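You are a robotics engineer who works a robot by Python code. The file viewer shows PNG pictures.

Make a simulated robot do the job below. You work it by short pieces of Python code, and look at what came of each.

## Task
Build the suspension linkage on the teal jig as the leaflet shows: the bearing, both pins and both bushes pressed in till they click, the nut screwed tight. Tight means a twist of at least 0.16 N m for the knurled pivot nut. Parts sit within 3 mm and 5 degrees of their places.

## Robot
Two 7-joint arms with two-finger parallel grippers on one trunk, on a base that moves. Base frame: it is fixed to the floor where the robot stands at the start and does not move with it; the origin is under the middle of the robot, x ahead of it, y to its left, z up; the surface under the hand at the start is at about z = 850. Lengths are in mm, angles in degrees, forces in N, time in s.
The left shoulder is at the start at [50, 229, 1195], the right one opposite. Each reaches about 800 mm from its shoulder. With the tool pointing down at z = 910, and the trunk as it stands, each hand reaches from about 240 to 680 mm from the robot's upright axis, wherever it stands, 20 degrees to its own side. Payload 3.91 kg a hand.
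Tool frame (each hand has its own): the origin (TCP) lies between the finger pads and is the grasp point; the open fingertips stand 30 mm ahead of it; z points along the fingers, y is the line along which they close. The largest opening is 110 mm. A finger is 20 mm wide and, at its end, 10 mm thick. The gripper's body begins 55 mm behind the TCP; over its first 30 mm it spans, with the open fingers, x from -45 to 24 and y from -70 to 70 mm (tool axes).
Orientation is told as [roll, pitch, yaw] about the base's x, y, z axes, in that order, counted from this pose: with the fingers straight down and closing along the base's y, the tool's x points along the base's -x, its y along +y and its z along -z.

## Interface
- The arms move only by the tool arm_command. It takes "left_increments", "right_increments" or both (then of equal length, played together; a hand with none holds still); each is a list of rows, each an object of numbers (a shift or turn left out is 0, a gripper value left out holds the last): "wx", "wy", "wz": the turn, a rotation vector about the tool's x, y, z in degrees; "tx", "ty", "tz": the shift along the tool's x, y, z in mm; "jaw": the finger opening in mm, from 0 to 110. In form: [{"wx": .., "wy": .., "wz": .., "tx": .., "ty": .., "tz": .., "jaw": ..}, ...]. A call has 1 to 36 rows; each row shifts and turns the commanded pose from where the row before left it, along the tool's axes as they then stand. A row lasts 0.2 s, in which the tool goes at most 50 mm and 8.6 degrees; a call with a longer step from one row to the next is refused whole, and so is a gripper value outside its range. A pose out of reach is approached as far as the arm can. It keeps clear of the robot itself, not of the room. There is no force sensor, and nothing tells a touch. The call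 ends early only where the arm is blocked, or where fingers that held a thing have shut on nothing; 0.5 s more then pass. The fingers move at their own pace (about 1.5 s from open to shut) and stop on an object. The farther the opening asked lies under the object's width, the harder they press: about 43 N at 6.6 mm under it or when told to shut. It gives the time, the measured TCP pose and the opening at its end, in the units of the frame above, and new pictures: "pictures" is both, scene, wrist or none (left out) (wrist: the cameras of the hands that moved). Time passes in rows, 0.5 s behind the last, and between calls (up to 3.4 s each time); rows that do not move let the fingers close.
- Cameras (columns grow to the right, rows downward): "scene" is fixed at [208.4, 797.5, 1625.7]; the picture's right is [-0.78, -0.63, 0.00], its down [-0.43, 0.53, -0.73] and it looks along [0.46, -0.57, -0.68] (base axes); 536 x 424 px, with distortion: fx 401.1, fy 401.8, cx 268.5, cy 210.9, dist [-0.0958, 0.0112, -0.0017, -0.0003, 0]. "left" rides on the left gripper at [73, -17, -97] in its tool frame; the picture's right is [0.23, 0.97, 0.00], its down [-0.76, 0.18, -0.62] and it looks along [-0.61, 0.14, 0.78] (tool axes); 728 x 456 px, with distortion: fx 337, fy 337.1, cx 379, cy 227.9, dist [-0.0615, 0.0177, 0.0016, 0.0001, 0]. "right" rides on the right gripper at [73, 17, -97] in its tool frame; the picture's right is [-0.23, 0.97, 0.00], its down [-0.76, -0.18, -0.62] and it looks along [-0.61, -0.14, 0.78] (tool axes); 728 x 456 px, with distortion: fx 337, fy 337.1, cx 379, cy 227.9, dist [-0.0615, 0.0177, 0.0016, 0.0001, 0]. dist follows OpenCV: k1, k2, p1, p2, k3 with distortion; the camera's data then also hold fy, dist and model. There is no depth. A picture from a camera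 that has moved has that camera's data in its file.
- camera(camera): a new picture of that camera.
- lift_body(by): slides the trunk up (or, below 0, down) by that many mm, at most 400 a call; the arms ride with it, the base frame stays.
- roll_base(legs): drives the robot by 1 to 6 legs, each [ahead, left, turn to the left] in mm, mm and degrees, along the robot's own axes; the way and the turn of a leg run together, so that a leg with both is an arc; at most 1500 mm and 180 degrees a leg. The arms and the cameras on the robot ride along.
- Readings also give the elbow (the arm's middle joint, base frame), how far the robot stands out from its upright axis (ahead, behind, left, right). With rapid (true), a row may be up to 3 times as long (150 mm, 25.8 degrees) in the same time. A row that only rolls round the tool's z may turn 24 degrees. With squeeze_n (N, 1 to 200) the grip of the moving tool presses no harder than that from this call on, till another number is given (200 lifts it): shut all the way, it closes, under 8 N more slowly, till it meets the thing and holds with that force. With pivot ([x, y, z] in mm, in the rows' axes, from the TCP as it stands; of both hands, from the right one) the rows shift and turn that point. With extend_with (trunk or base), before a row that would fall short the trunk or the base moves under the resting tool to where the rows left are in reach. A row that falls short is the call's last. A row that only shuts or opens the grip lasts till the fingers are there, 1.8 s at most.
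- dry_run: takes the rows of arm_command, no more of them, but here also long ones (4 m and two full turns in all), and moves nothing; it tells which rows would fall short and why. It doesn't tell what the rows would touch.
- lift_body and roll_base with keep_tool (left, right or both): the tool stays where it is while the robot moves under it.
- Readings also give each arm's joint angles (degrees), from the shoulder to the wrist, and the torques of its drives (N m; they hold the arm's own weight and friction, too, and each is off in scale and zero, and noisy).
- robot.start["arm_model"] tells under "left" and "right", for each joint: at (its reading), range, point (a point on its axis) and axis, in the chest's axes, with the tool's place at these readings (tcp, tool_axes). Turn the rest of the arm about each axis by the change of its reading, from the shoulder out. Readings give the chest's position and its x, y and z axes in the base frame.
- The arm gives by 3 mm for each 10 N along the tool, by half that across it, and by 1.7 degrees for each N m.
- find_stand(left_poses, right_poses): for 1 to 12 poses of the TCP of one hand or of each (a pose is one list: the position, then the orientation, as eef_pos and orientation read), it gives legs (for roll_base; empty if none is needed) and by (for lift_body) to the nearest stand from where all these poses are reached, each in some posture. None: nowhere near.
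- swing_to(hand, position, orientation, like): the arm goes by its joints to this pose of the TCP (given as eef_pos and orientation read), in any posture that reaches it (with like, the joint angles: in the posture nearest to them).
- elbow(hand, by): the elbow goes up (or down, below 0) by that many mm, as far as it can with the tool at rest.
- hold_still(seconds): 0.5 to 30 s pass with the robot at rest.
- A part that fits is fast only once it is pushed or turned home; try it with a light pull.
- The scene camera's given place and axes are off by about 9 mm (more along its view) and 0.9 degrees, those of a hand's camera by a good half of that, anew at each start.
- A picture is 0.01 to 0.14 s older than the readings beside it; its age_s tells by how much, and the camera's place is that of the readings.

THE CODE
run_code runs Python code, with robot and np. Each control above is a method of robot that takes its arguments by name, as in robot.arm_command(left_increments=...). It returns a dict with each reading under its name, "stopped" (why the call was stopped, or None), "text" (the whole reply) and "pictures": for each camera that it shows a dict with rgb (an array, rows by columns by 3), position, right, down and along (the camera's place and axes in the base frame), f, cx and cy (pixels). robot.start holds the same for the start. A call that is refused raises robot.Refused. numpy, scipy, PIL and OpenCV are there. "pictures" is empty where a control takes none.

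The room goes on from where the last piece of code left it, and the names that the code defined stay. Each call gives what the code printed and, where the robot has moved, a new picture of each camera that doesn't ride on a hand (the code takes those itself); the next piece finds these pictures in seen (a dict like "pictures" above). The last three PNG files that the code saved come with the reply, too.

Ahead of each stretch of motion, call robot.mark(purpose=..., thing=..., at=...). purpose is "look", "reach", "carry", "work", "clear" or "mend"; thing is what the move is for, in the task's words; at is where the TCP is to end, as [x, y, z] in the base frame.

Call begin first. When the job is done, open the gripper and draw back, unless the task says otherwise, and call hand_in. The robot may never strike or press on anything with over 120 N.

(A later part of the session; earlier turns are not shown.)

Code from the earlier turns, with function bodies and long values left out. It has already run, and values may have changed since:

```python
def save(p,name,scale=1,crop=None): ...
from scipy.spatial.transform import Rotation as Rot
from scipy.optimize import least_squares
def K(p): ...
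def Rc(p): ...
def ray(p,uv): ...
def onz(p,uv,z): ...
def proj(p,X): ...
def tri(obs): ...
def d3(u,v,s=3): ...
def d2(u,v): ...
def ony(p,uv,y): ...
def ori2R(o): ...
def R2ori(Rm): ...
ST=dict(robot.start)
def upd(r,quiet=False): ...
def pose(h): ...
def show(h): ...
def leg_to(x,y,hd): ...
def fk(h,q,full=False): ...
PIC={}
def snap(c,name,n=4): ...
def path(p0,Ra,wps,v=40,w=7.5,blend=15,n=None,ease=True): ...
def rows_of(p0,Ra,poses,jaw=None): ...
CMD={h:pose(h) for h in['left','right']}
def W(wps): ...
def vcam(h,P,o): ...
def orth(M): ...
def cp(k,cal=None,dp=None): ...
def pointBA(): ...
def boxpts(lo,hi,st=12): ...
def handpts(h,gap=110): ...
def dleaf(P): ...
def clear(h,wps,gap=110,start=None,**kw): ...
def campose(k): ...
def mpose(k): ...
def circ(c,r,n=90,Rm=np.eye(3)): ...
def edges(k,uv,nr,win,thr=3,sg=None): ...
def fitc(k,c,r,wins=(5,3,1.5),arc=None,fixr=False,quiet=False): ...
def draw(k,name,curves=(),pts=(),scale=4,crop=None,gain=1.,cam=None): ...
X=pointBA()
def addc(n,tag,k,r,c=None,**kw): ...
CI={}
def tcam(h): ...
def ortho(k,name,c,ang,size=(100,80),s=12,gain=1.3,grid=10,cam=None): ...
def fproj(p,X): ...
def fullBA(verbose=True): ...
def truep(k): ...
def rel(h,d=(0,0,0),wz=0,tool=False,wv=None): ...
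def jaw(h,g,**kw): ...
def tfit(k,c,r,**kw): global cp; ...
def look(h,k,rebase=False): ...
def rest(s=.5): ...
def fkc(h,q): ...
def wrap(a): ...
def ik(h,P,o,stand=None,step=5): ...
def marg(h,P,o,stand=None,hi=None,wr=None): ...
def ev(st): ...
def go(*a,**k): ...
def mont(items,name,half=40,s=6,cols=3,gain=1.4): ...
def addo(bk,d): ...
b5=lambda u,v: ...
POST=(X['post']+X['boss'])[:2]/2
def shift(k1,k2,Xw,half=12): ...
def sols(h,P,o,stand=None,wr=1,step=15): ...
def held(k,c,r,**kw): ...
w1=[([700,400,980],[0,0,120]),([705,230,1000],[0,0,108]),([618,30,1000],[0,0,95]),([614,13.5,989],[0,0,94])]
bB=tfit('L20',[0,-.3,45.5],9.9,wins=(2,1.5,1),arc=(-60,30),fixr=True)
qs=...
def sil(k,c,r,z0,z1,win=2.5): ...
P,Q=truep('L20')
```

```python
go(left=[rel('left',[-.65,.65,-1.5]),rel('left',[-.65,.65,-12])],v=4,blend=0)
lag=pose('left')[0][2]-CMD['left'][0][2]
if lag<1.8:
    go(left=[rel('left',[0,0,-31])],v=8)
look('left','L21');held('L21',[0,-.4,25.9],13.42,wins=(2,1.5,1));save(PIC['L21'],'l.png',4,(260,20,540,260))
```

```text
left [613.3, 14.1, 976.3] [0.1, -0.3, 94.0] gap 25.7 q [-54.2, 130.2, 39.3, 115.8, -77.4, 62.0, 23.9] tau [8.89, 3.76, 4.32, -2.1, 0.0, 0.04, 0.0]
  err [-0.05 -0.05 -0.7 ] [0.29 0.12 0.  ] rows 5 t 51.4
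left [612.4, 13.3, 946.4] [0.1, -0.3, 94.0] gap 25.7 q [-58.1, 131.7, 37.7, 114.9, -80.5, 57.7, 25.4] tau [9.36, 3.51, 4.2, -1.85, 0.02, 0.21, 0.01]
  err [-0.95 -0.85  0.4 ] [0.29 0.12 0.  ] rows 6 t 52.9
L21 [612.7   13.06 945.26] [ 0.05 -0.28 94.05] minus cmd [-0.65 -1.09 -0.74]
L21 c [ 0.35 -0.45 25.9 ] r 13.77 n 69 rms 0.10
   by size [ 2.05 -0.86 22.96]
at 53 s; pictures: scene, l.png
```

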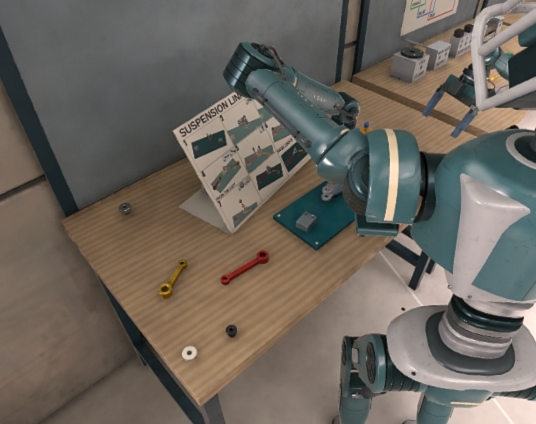

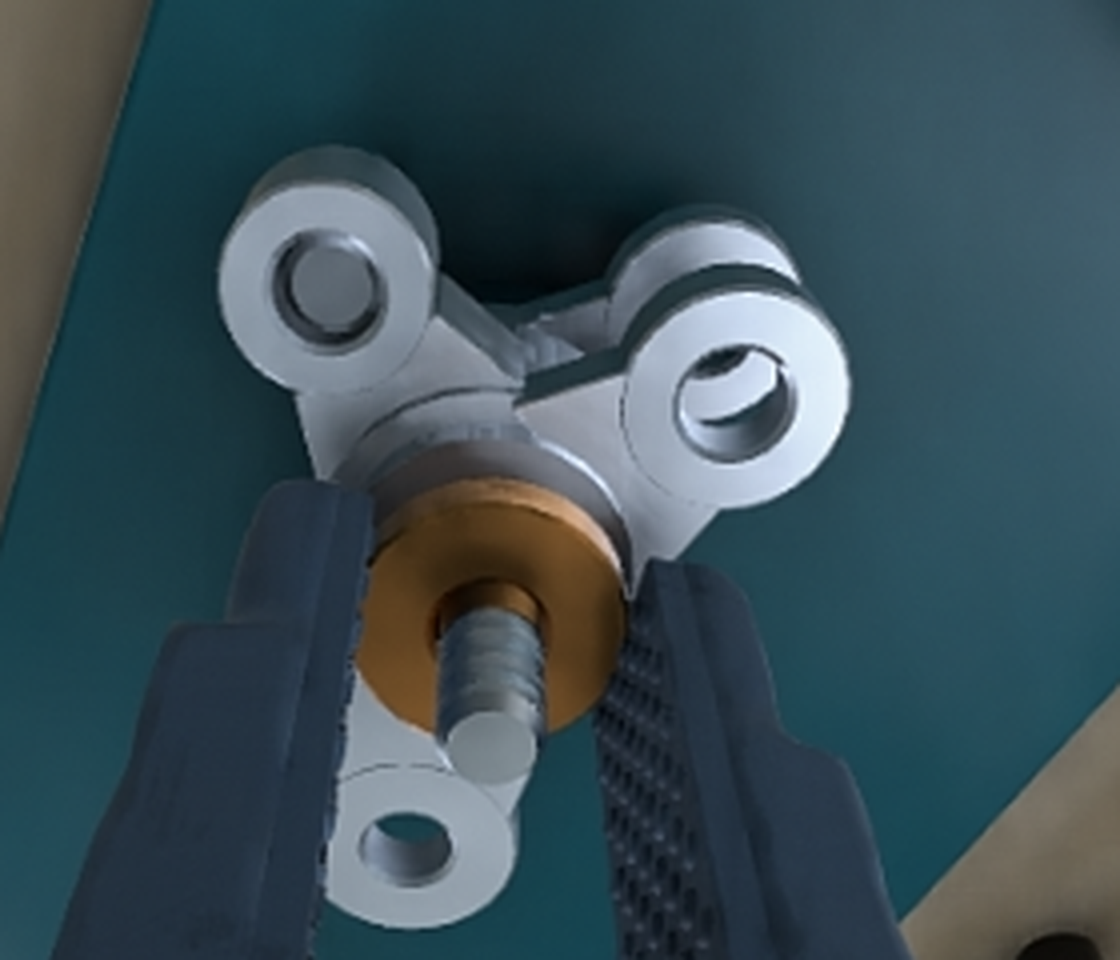

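```python
def force(h,tau0):
    P,Rm,pts,ax=fk(h,ST[h+'_joint angles'],True);J=np.cross(ax,(P-pts)/1000)
    return -np.linalg.lstsq(J,np.array(ST[h+'_joint torques'])-tau0,rcond=None)[0]
def depth(k,z):
    P,Q=truep(k);c=Q.T@(np.r_[POST,938.2]-P);o=tcam('left')['position']
    c_,r_,q=tfit(k,[0,-.3,c[2]],4.03,wins=(4,2,1.2),fixr=True,quiet=True);e=o+(c_-o)*(0-o[0])/(c_[0]-o[0])
    f=tfit(k,[-.15,-.4,26],13.45,wins=(2.5,1.5,1),fixr=True,arc=(-50,40),quiet=True)[0];print('post top (tool)',e,len(q),'flange',f,'=> flange z',(o+(f-o)*(-.15-o[0])/(f[0]-o[0]))[2].round(2))
tau0=np.array(ST['left_joint torques']);depth('L21',0)
robot.mark(purpose='work',thing='bearing',at=[613,14,938])
for i,dz in enumerate([-11,-6]):
    go(left=[rel('left',[0,0,dz])],v=5);print('F',force('left',tau0));look('left','L22%d'%i);depth('L22%d'%i,0)
save(PIC['L221'],'l.png',4,(260,20,540,260));save(look('right','R9'),'r.png',12,(360,165,440,245))
```

```text
post top (tool) [ 0.   -0.12  6.46] 83 flange [ 0.64 -0.38 26.  ] => flange z 27.37
left [612.4, 14.6, 940.6] [-0.2, -0.2, 94.1] gap 25.7 q [-59.0, 132.2, 37.4, 114.6, -81.1, 56.8, 25.8] tau [5.33, 4.17, 3.03, -0.97, 0.1, -1.22, 0.04]
  err [-0.95  0.45  5.6 ] [ 0.21 -0.19  0.1 ] rows 4 t 53.9
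F [ 3.28  5.69 13.53]
L220 [612.84  13.73 940.1 ] [-0.15 -0.23 94.1 ] minus cmd [-0.51 -0.42  5.1 ]
post top (tool) [0.   0.04 1.27] 84 flange [ 0.3   0.32 26.  ] => flange z 26.77
left [612.4, 14.7, 940.4] [-0.4, -0.3, 94.2] gap 26.0 q [-59.0, 132.3, 37.3, 114.5, -81.3, 56.7, 25.9] tau [1.87, 4.14, 0.82, -0.91, -0.06, -1.76, -0.05]
  err [-0.95  0.55 11.4 ] [ 0.33 -0.38  0.2 ] rows 3 t 54.6
F [ 2.85  7.98 24.89]
L221 [612.89  14.22 940.28] [-0.43 -0.26 94.15] minus cmd [-0.46  0.07 11.28]
post top (tool) [0.   0.02 1.22] 83 flange [ 0.57 -0.44 26.  ] => flange z 27.25
R9 [ 438.8  -261.54 1050.22] [  0.01 -31.78  61.72] minus cmd [-1.99  1.48  0.9 ]
at 55 s; pictures: scene, l.png, r.png
```

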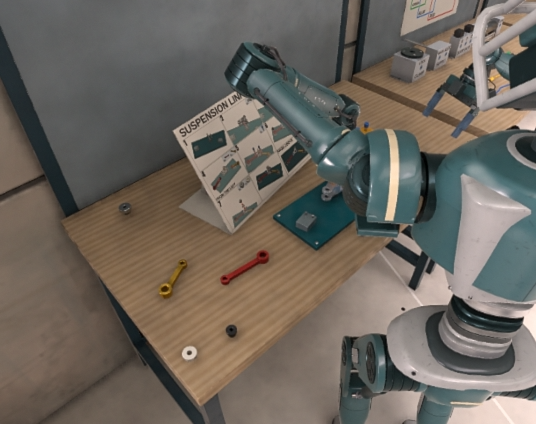

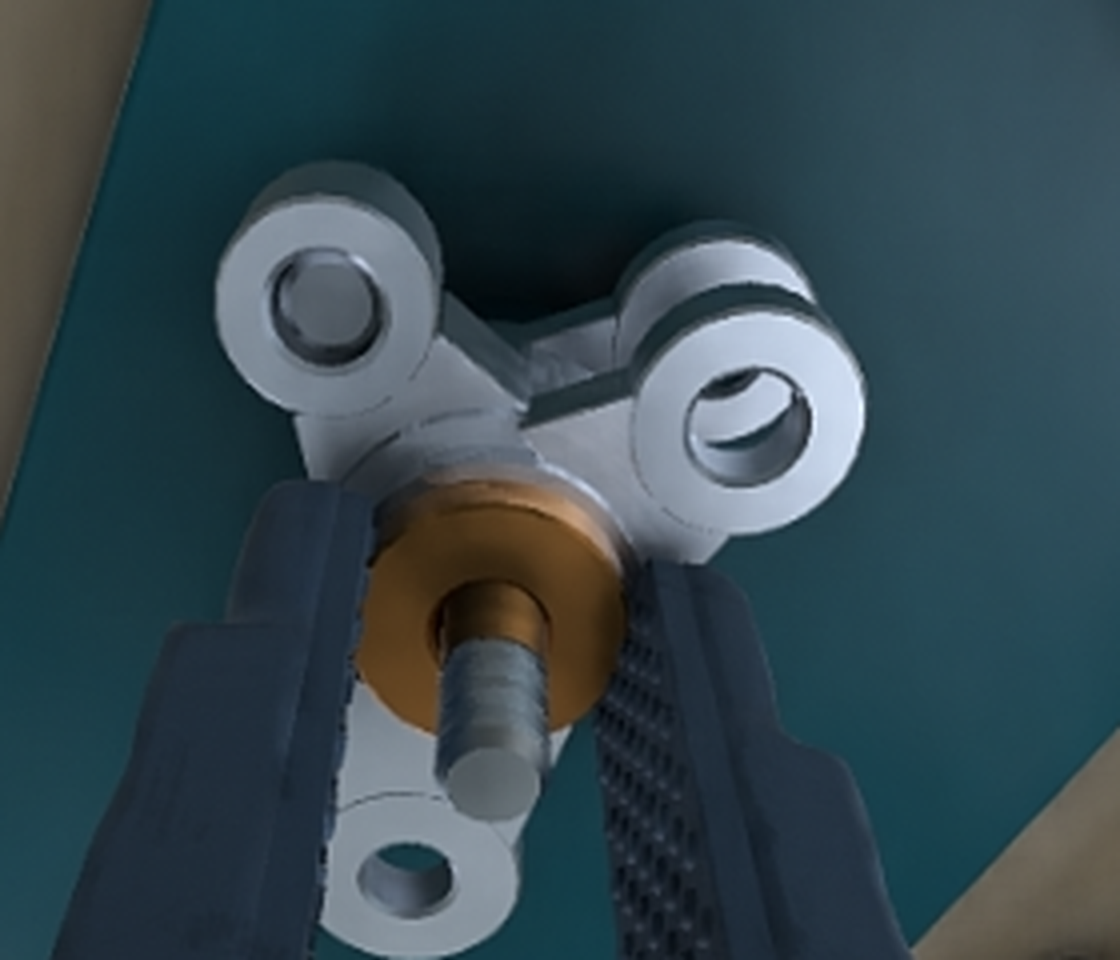

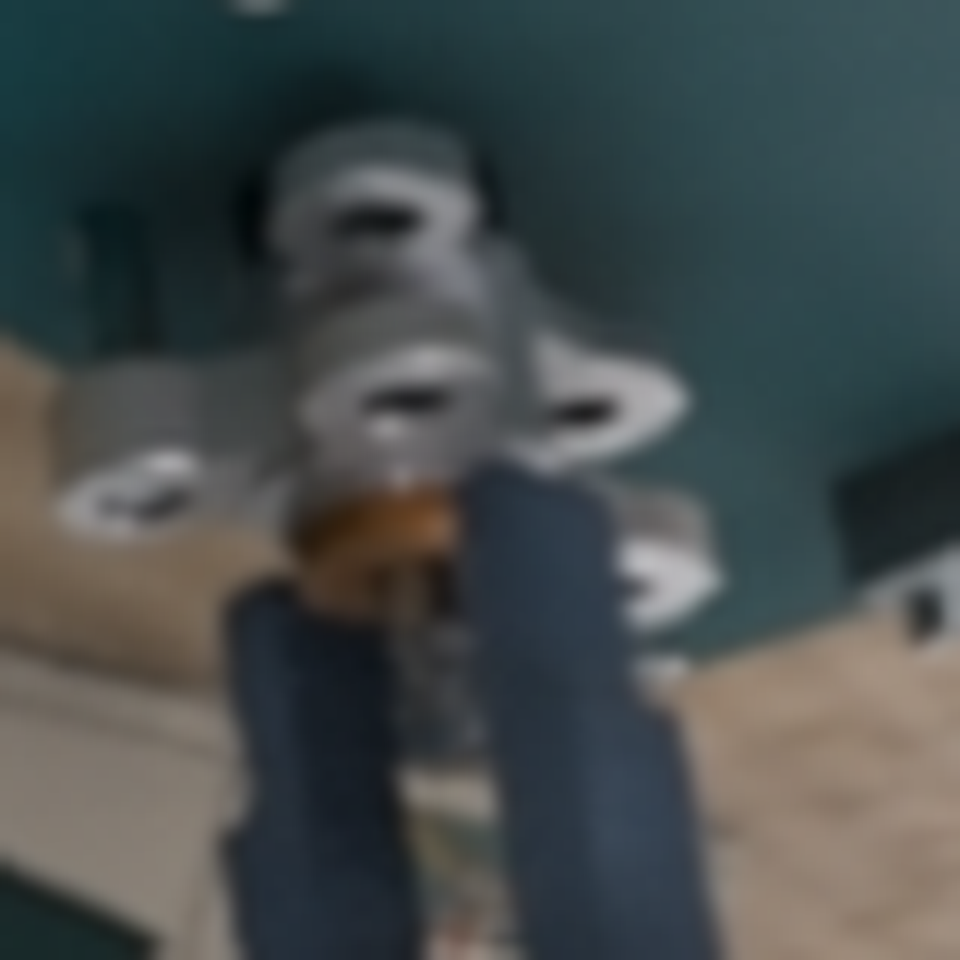

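```python
go(left=[rel('left',[0,0,-6])],v=3);print('F',force('left',tau0));look('left','L222');depth('L222',0)
save(PIC['L222'],'l.png',4,(260,20,540,260));save(look('right','R10'),'r.png',12,(360,165,440,245))
for k in['L21','L220','L221','L222']:
    P,Q=truep(k);print(k);a=held(k,Q.T@(X['jY']-P),11.2,wins=(3,1.5,1));b=held(k,Q.T@([636.5,-7.1,900.5]-P),10.15,wins=(3,1.5,1));c=held(k,Q.T@(X['jR']-P),6.2,wins=(3,1.5,1))
```

```text
left [614.1, 14.3, 938.7] [-0.4, 0.0, 94.1] gap 26.0 q [-59.3, 132.5, 37.2, 114.3, -81.5, 56.3, 25.9] tau [-2.01, 4.73, -0.89, 0.39, 0.12, -2.69, -0.05]
  err [ 0.75  0.15 15.7 ] [ 0.03 -0.4   0.1 ] rows 4 t 55.7
F [ 5.99 10.85 36.52]
L222 [613.62  13.18 938.39] [-0.39 -0.03 94.11] minus cmd [ 0.27 -0.97 15.39]
post top (tool) [ 0.   -0.2  -1.15] 85 flange [-0.71 -0.06 26.  ] => flange z 25.04
R10 [ 438.47 -261.16 1050.52] [ -0.01 -31.72  61.78] minus cmd [-2.32  1.86  1.19]
L21
L21 c [22.59 19.32 40.77] r 11.26 n 86 rms 0.10
   by size [22.83 19.13 40.06]
L21 c [ 22.54 -22.29  44.63] r 10.24 n 64 rms 0.10
   by size [ 22.94 -22.24  43.42]
L21 c [-39.82  -0.98  38.45] r 6.15 n 78 rms 0.09
   by size [-40.76  -0.85  39.58]
L220
L220 c [22.56 19.69 35.56] r 11.21 n 75 rms 0.09
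   by size [22.59 19.66 35.46]
L220 c [ 22.54 -22.14  39.57] r 10.17 n 69 rms 0.12
   by size [ 22.61 -22.13  39.35]
L220 c [-40.13  -0.68  33.27] r 6.15 n 83 rms 0.10
   by size [-41.01  -0.55  34.27]
L221
L221 c [22.55 20.1  35.62] r 11.10 n 79 rms 0.11
   by size [22.14 20.44 36.78]
L221 c [ 22.68 -21.67  39.83] r 10.55 n 65 rms 0.09
   by size [ 24.35 -21.48  34.94]
L221 c [-40.4   -0.53  33.46] r 6.19 n 82 rms 0.09
   by size [-40.58  -0.5   33.67]
L222
L222 c [22.18 20.05 33.84] r 11.12 n 84 rms 0.10
   by size [21.85 20.32 34.74]
L222 c [ 21.88 -21.7   38.02] r 10.34 n 72 rms 0.09
   by size [ 22.7  -21.61  35.69]
L222 c [-40.68  -0.61  31.42] r 6.19 n 82 rms 0.09
   by size [-40.8   -0.6   31.55]
at 56 s; pictures: scene, l.png, r.png
```

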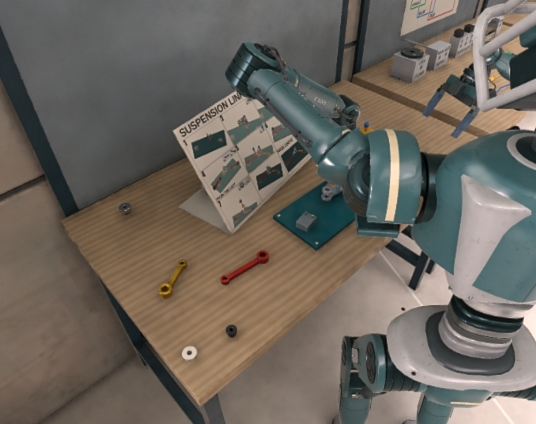

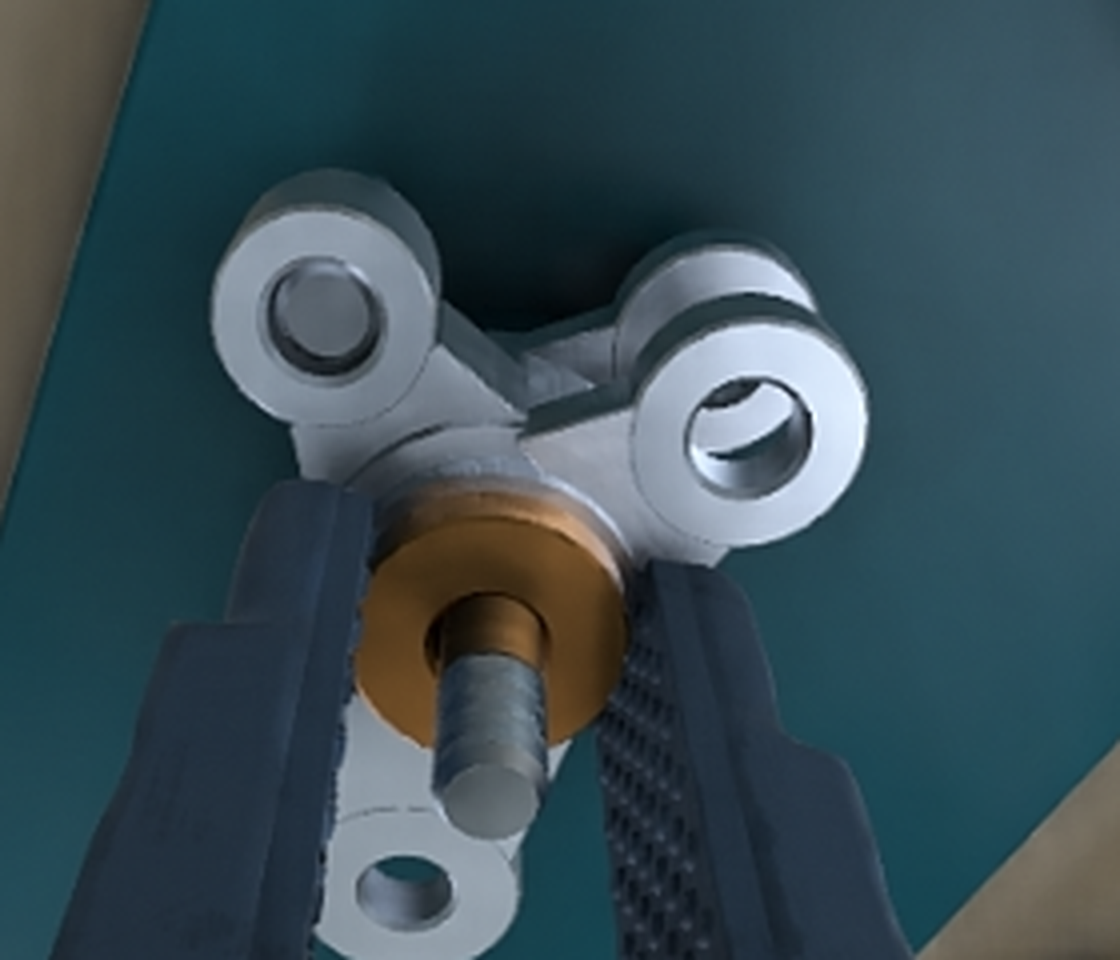

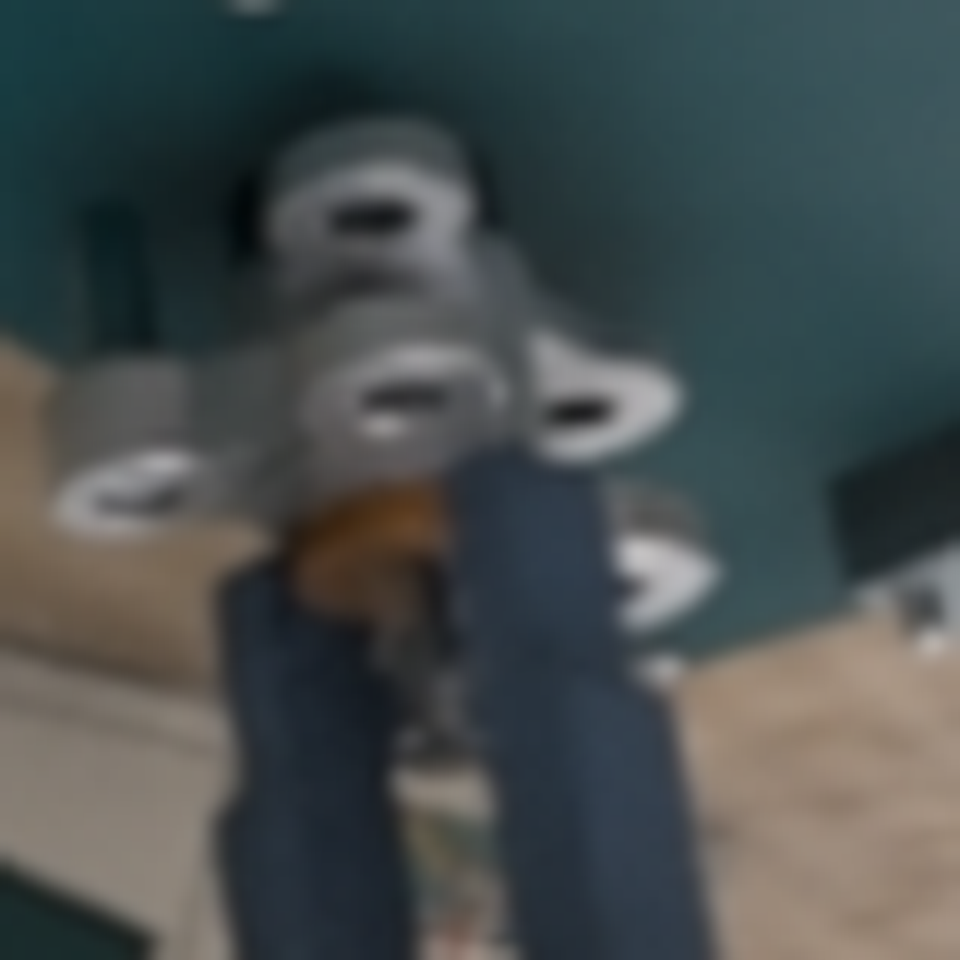

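```python
go(left=[rel('left',[0,0,19.5])],v=6);print('F',force('left',tau0));look('left','L223');depth('L223',0)
save(PIC['L223'],'l.png',4,(260,20,540,260));save(look('right','R11'),'r.png',12,(360,165,440,245))
```

```text
left [612.4, 13.4, 943.6] [0.0, -0.2, 94.1] gap 26.0 q [-58.1, 132.2, 37.1, 114.9, -80.5, 57.0, 25.6] tau [9.64, 3.24, 4.31, -1.52, 0.19, 0.29, -0.04]
  err [-0.95 -0.75  1.1 ] [0.2  0.01 0.1 ] rows 5 t 57.1
F [ 0.43 -1.31 -1.76]
L223 [612.79  13.31 943.1 ] [-0.03 -0.23 94.11] minus cmd [-0.56 -0.84  0.6 ]
post top (tool) [ 0.   -0.47  3.75] 84 flange [-0.71 -0.06 26.  ] => flange z 25.04
R11 [ 440.11 -262.82 1049.59] [  0.22 -31.8   61.69] minus cmd [-0.69  0.21  0.26]
at 57 s; pictures: scene, l.png, r.png
```

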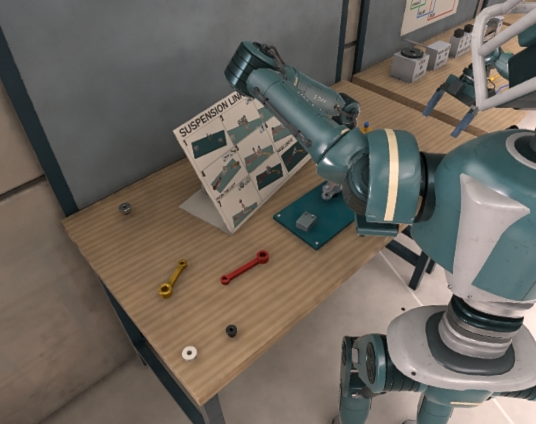

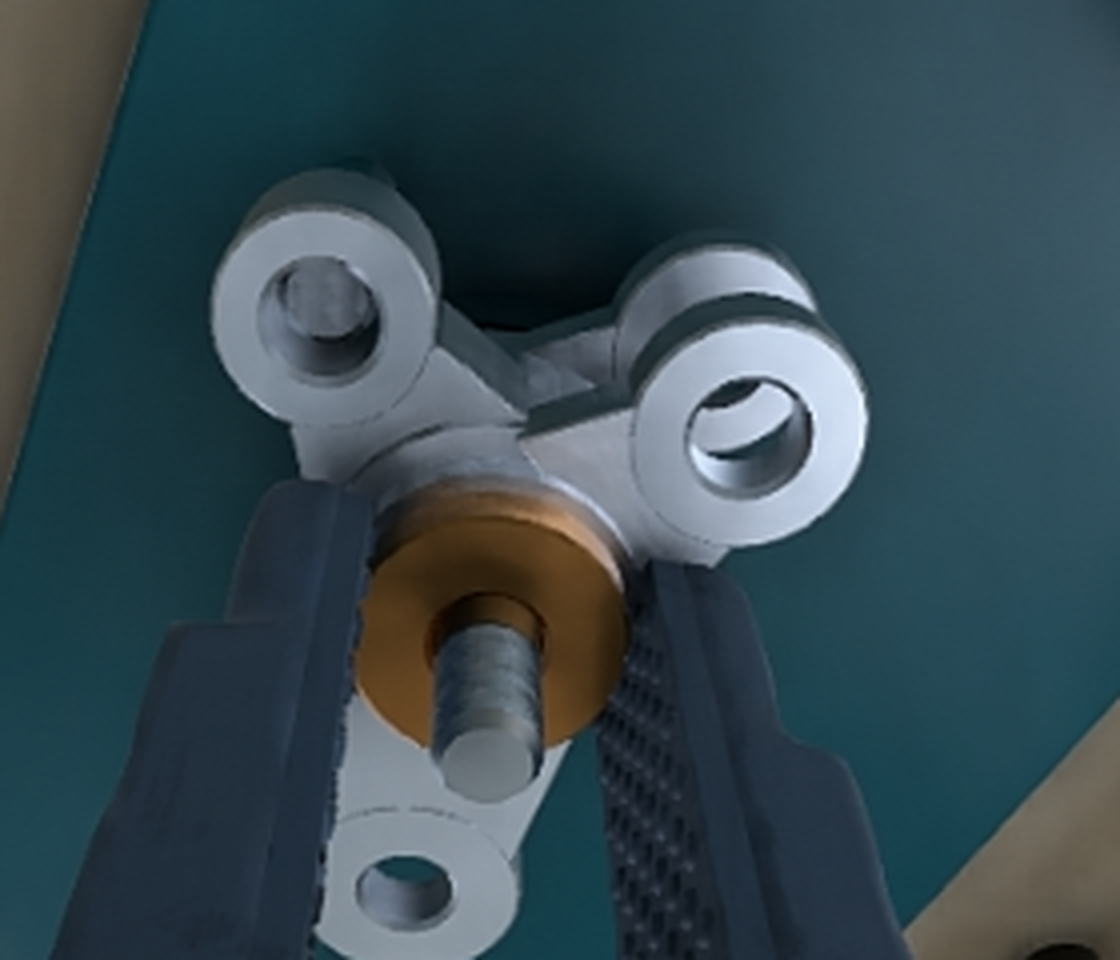

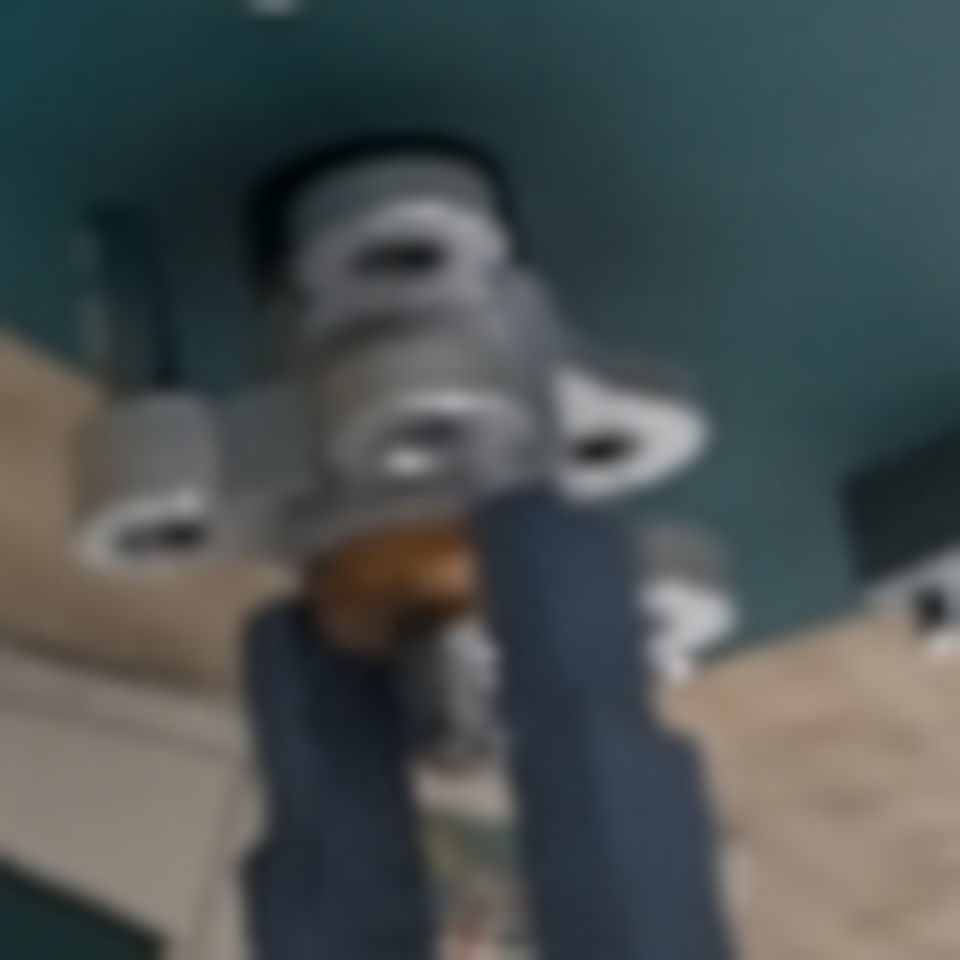

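```python
go(left=[rel('left',[0,0,-5.5])],v=4)
robot.mark(purpose='clear',thing='bearing',at=[616,30,980])
jaw('left',48);look('left','L23')
P,Q=truep('L23');t=Q.T@(X['jH']-P)
a=tfit('L23',Q.T@(X['jY']-P),11.2,wins=(3,1.5,1));c=tfit('L23',Q.T@(X['jR']-P),6.2,wins=(3,1.5,1));h_=tfit('L23',t,15.5,wins=(2,1.5,1),arc=(-100,100));f=tfit('L23',t-[0,0,5.5],13.45,wins=(2,1.5,1));f2=tfit('L23',t-[0,0,5.5],6.2,wins=(2,1.5,1),arc=(-100,80))
draw('L23','l.png',pts=[a[2],c[2],h_[2],f[2],f2[2]],crop=(300,50,490,270),scale=6,gain=1.3)
r_=X['redS']-X['redB'];print('red',np.linalg.norm(r_[:2]),np.degrees(np.arctan2(r_[1],r_[0])))
r_=X['yelS']-X['yelB'];print('yel',np.linalg.norm(r_[:2]),np.degrees(np.arctan2(r_[1],r_[0])))
for n in'RY':
    r_=X['j'+n]-(X[n+'p1']+X[n+'p2'])/2;print(n,np.linalg.norm(r_[:2]),np.degrees(np.arctan2(r_[1],r_[0])))
```

```text
left [613.4, 14.4, 938.1] [-0.1, -0.2, 94.1] gap 26.0 q [-58.8, 132.5, 36.9, 114.6, -81.0, 56.3, 25.9] tau [9.32, 3.1, 4.11, -1.1, 0.1, 0.08, -0.02]
  err [0.05 0.25 1.1 ] [ 0.21 -0.09  0.1 ] rows 3 t 57.9
left [612.2, 13.5, 936.8] [-0.1, -0.2, 94.1] gap 47.8 q [-58.9, 132.6, 36.8, 114.6, -81.1, 56.2, 25.9] tau [8.87, 3.95, 4.28, -1.67, 0.05, 0.0, -0.03]
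L23 [613.19  13.49 937.58] [-0.09 -0.25 94.15] minus cmd [-0.16 -0.66  0.58]
L23 c [22.11 20.11 33.06] r 11.15 n 84 rms 0.10
L23 c [-39.82  -0.63  30.77] r 5.31 n 82 rms 0.08
L23 c [-0.14 -0.28 30.59] r 15.46 n 33 rms 0.10
L23 c [-0.81  0.2  25.09] r 13.55 n 46 rms 0.10
L23 c [-1.63  0.17 25.09] r 6.36 n 41 rms 0.06
red 109.94657725482624 76.53056343793328
yel 84.91938619996621 -69.40824996671688
R 94.46677148473698 -86.05548421212471
Y 69.66790675481657 54.58701761174963
at 59 s; pictures: scene, l.png
```

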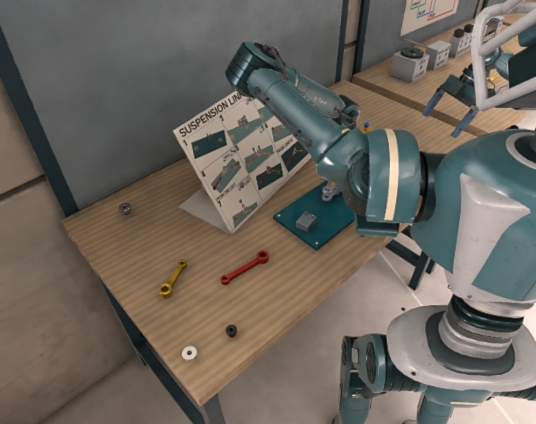

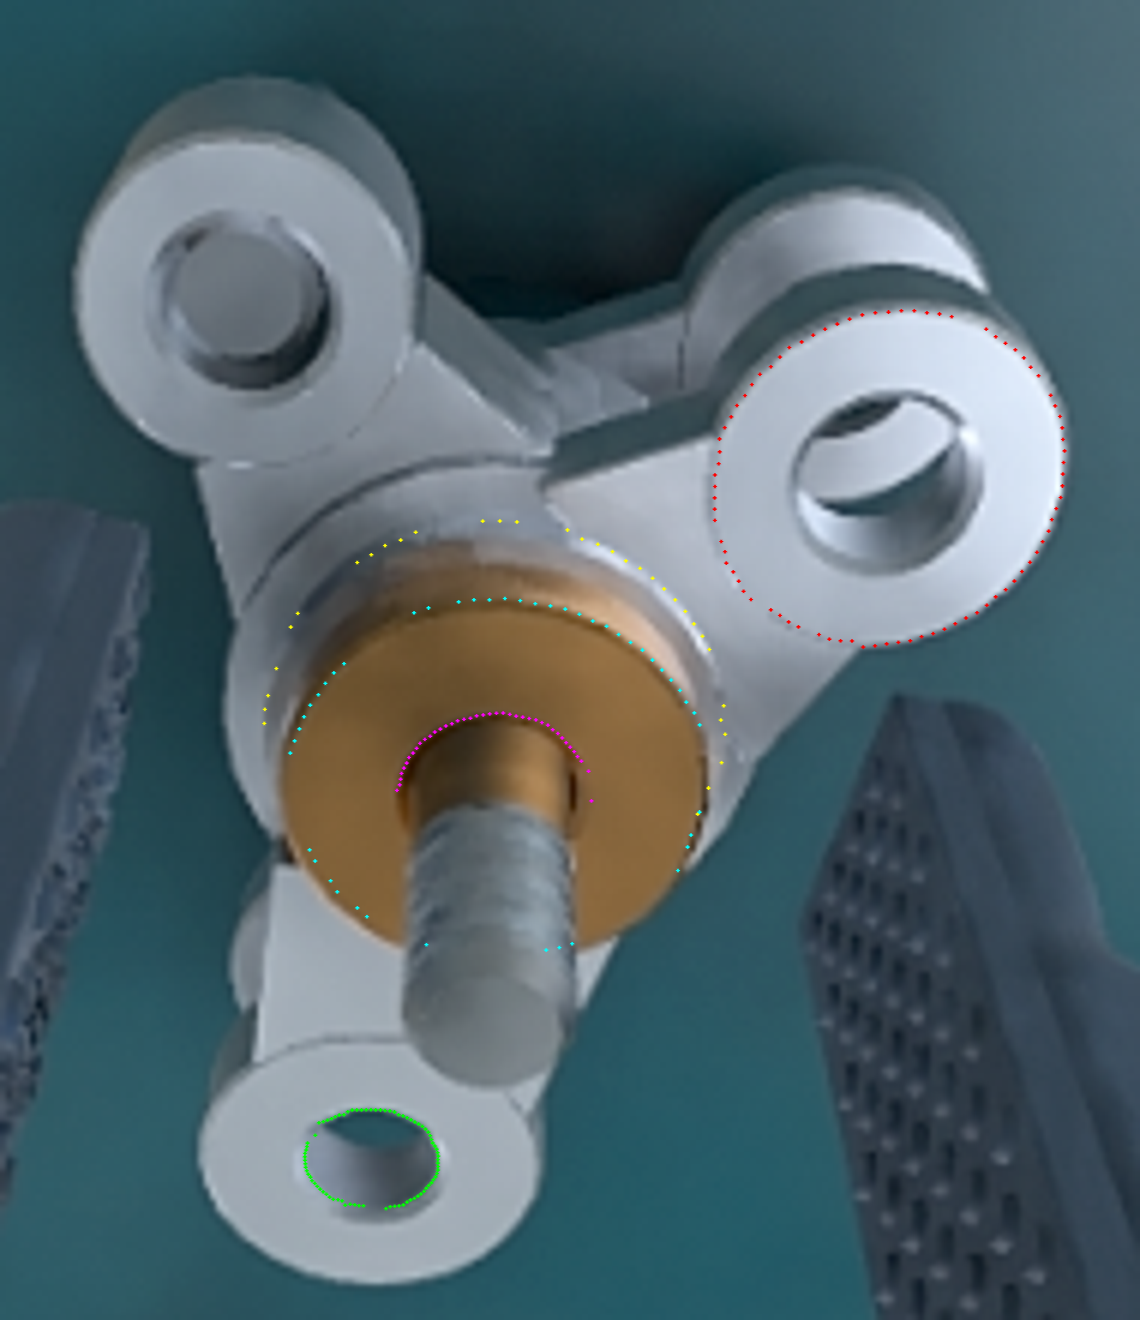

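```python
def rigid(k,model,x0,cam=None,wins=(2,1.2,1),free=(1,1,1,0,0,1),pri=None,thr=3):
    """model: list of (curve pts Nx3 in part frame, closed); x=(t, rotvec deg). fits edges."""
    cam=cam or cp(k);x=np.array(x0,float);fr=np.array(free,bool)
    def T(x,P):return Rot.from_euler('xyz',x[3:],degrees=True).apply(P)+x[:3]
    for win in wins:
        PP=[];QQ=[];NN=[]
        for P in model:
            uv=fproj(cam,T(x,P));t=np.gradient(uv,axis=0);n=np.c_[t[:,1],-t[:,0]];n/=np.linalg.norm(n,axis=1)[:,None];q,ok=edges(k,uv,n,win,thr);PP.append(P[ok]);QQ.append(q[ok]);NN.append(n[ok])
        PP,QQ,NN=map(np.concatenate,(PP,QQ,NN))
        def f(y):
            z=x.copy();z[fr]=y;r=((fproj(cam,T(z,PP))-QQ)*NN).sum(1)
            return r
        s=least_squares(f,x[fr],loss='cauchy',f_scale=.2*win);x[fr]=s.x
    inl=np.abs(s.fun)<.6;print(k,'pose',x,'inl',inl.sum(),'/',len(inl),'rms %.2f'%np.sqrt(np.mean(s.fun[inl]**2)));return x,QQ[inl],lambda P:T(x,P)
def arc(c,r,a0=0,a1=356,st=4):
    a=np.radians(np.arange(a0,a1+.1,st));return np.array(c,float)+r*np.c_[np.cos(a),np.sin(a),0*a]
o=np.array([24.76,0.02,2.4]);G={}
for n,c,r in[('Ho',[24.76,0,2.4],15.0),('Yo',[48.29,19.88,5],11.15),('Yi',[48.29,19.88,5],6.25),('Do',[47.9,-21.7,9],10.1),('Di',[47.9,-21.7,9],6.22),('Ro',[-14.42,-.35,2.3],13.16),('Ri',[-14.42,-.35,2.3],6.22)]:
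    c,r,q=tfit('L10',c,r,wins=(1.2,1,1));G[n]=(c-o,r)
RKM=[arc(*G[n]) for n in['Yo','Yi','Do','Di']]+[arc(*G['Ro'],60,300),arc(*G['Ri'])]
x,q,T=rigid('L23',RKM,[-.8,-.1,30.3,0,0,0],cam=tcam('left'))
draw('L23','a.png',curves=[T(arc(*G['Ho'])),T(arc([0,0,0],14,-90,60)),T(arc([0,0,-5],13.42)),T(arc([0,0,-6.5],13.42))],crop=(335,125,430,220),scale=12,gain=1.3,cam=tcam('left'))
draw('L19','b.png',curves=[arc([-.15,-.4,26],13.42),arc([-.15,-.4,31],14),arc([-.15,-.4,32.5],14),arc([-.15,-.4,46],10)],crop=(335,125,430,220),scale=12,gain=1.8,cam=tcam('left'))
```

```text
L10 c [24.69  0.04  2.4 ] r 15.10 n 31 rms 0.07
L10 c [48.23 19.83  5.  ] r 11.12 n 86 rms 0.06
L10 c [48.15 19.73  5.  ] r 6.20 n 90 rms 0.03
L10 c [ 47.92 -21.79   9.  ] r 10.06 n 70 rms 0.05
L10 c [ 47.87 -21.75   9.  ] r 6.22 n 85 rms 0.03
L10 c [-14.54  -0.27   2.3 ] r 13.08 n 75 rms 0.08
L10 c [-14.43  -0.32   2.3 ] r 6.17 n 83 rms 0.05
L23 pose [-1.1   0.01 30.32  0.    0.    0.49] inl 425 / 460 rms 0.25
at 59 s; pictures: a.png, b.png
```

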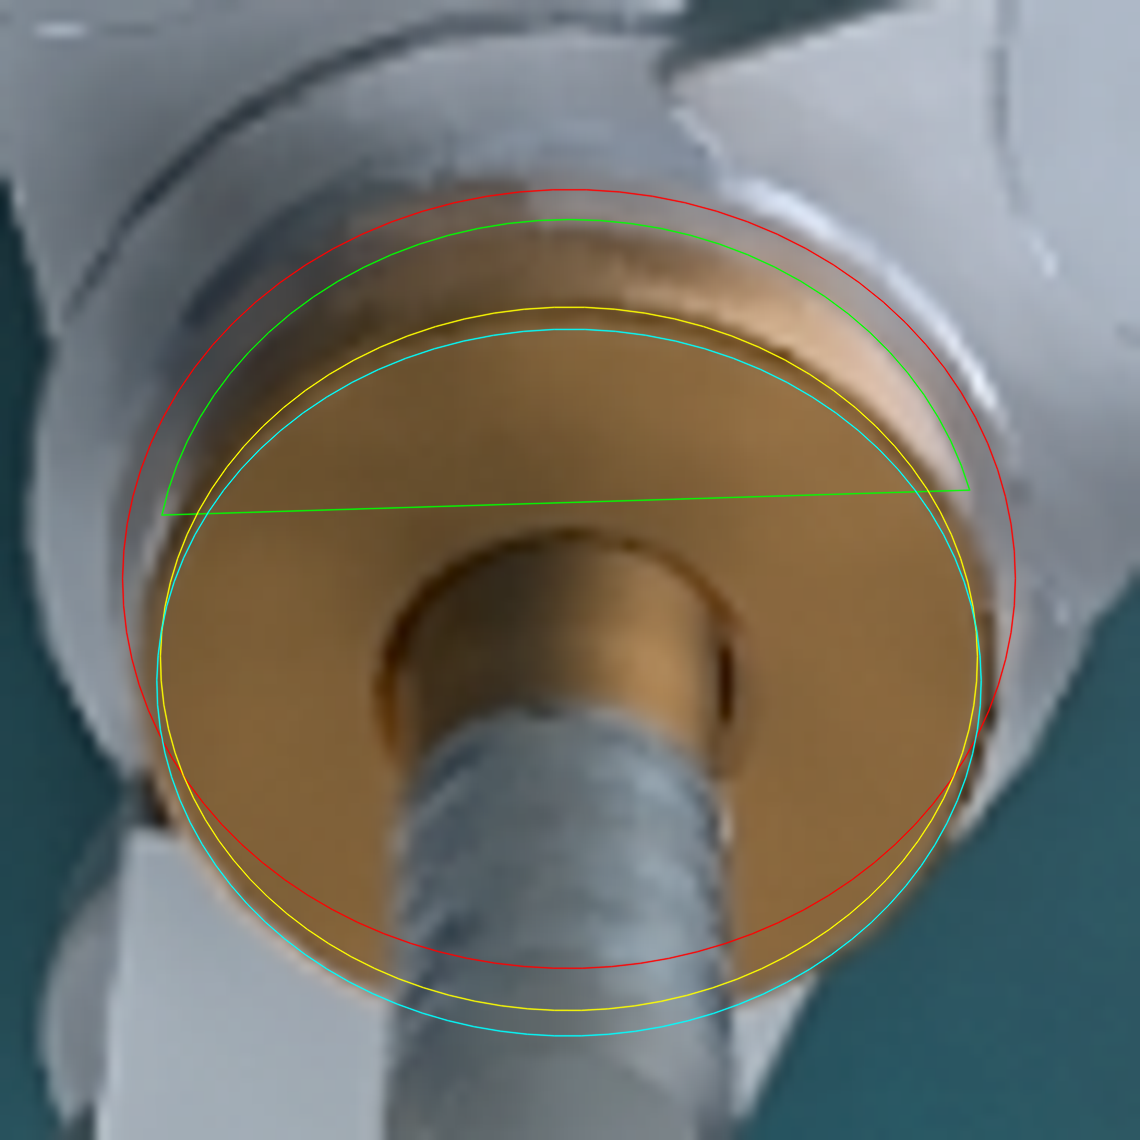

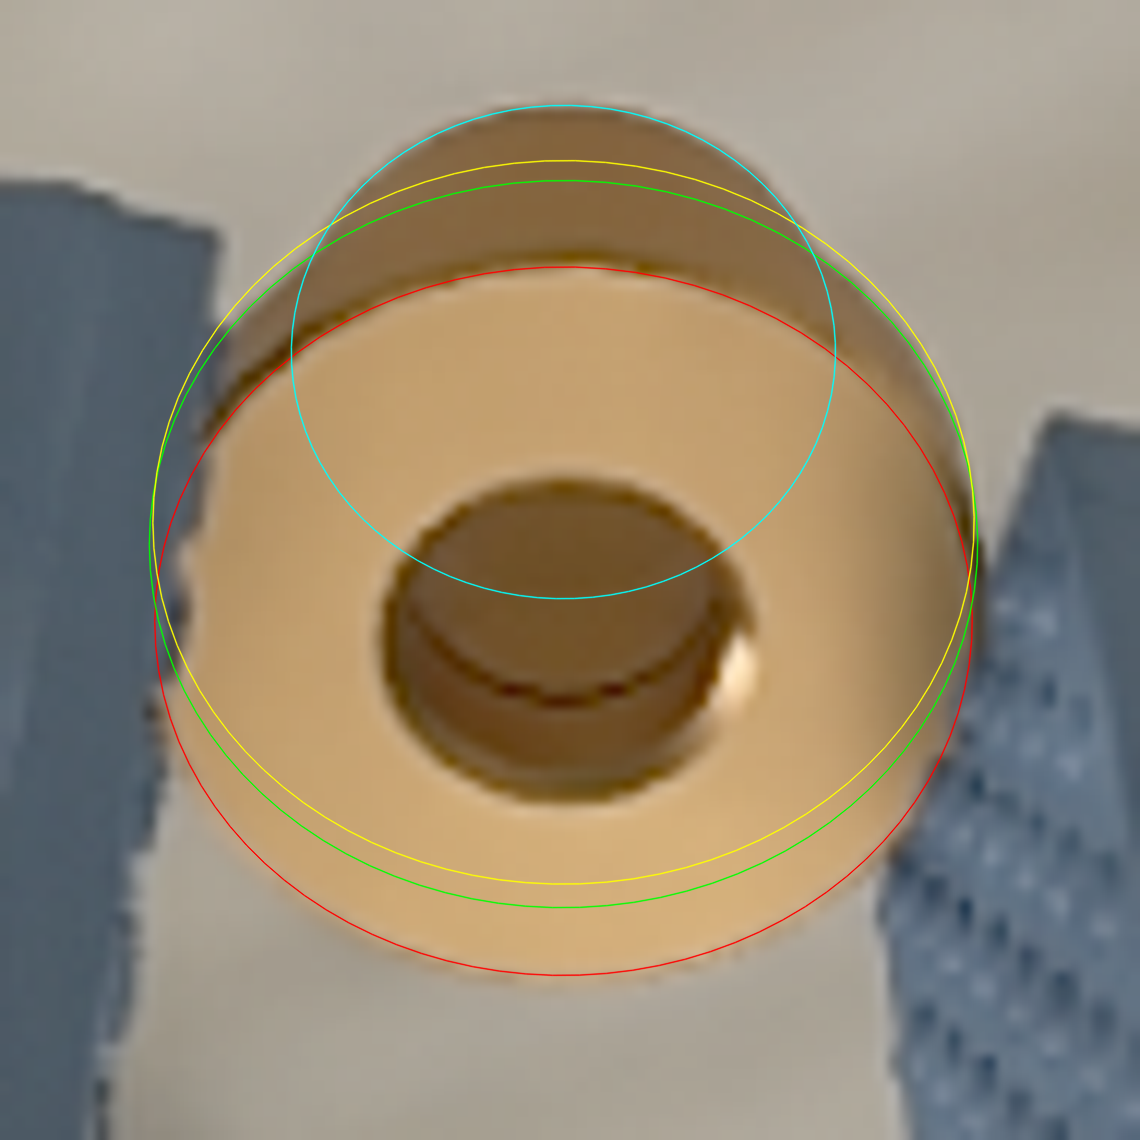

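```python
t=tcam('left');cY=G['Yo'][0]+o;cR=G['Ro'][0]+o
draw('L10','a.png',curves=[arc(cY+[0,0,dz],11.7,-70,30) for dz in(.6,5,10,15,20,25,30)],crop=(420,10,550,130),scale=9,gain=1.,cam=t)
cw=np.array([857.4,445.3,0]);cw=fitc('L3',X['rkR'],13.2,wins=(1.5,1,1))[0];cy=fitc('L3',X['rkY'],11.2,wins=(1.5,1,1))[0]
draw('L3','b.png',curves=[arc(cw-[0,0,dz],13.7,200,260) for dz in(.6,5,10,15,20,25,30)]+[arc(cy-[0,0,dz],11.7,170,230) for dz in(5,10,15,20,25,30)],crop=(190,0,360,90),scale=10,gain=1.5)
draw('R8','c.png',curves=[arc(X['jY']-[0,0,dz],11.7,200,280) for dz in(.6,5,10,15,20,25)]+[arc(X['jR']-[0,0,dz],13.7,150,200) for dz in(.6,5,10,15,20,25,30)],crop=(360,170,430,230),scale=16,gain=1.3)
```

```text
L3 c [856.57 444.55 881.03] r 13.40 n 83 rms 0.17
L3 c [916.37 418.63 878.44] r 11.37 n 86 rms 0.13
at 59 s; pictures: a.png, b.png, c.png
```

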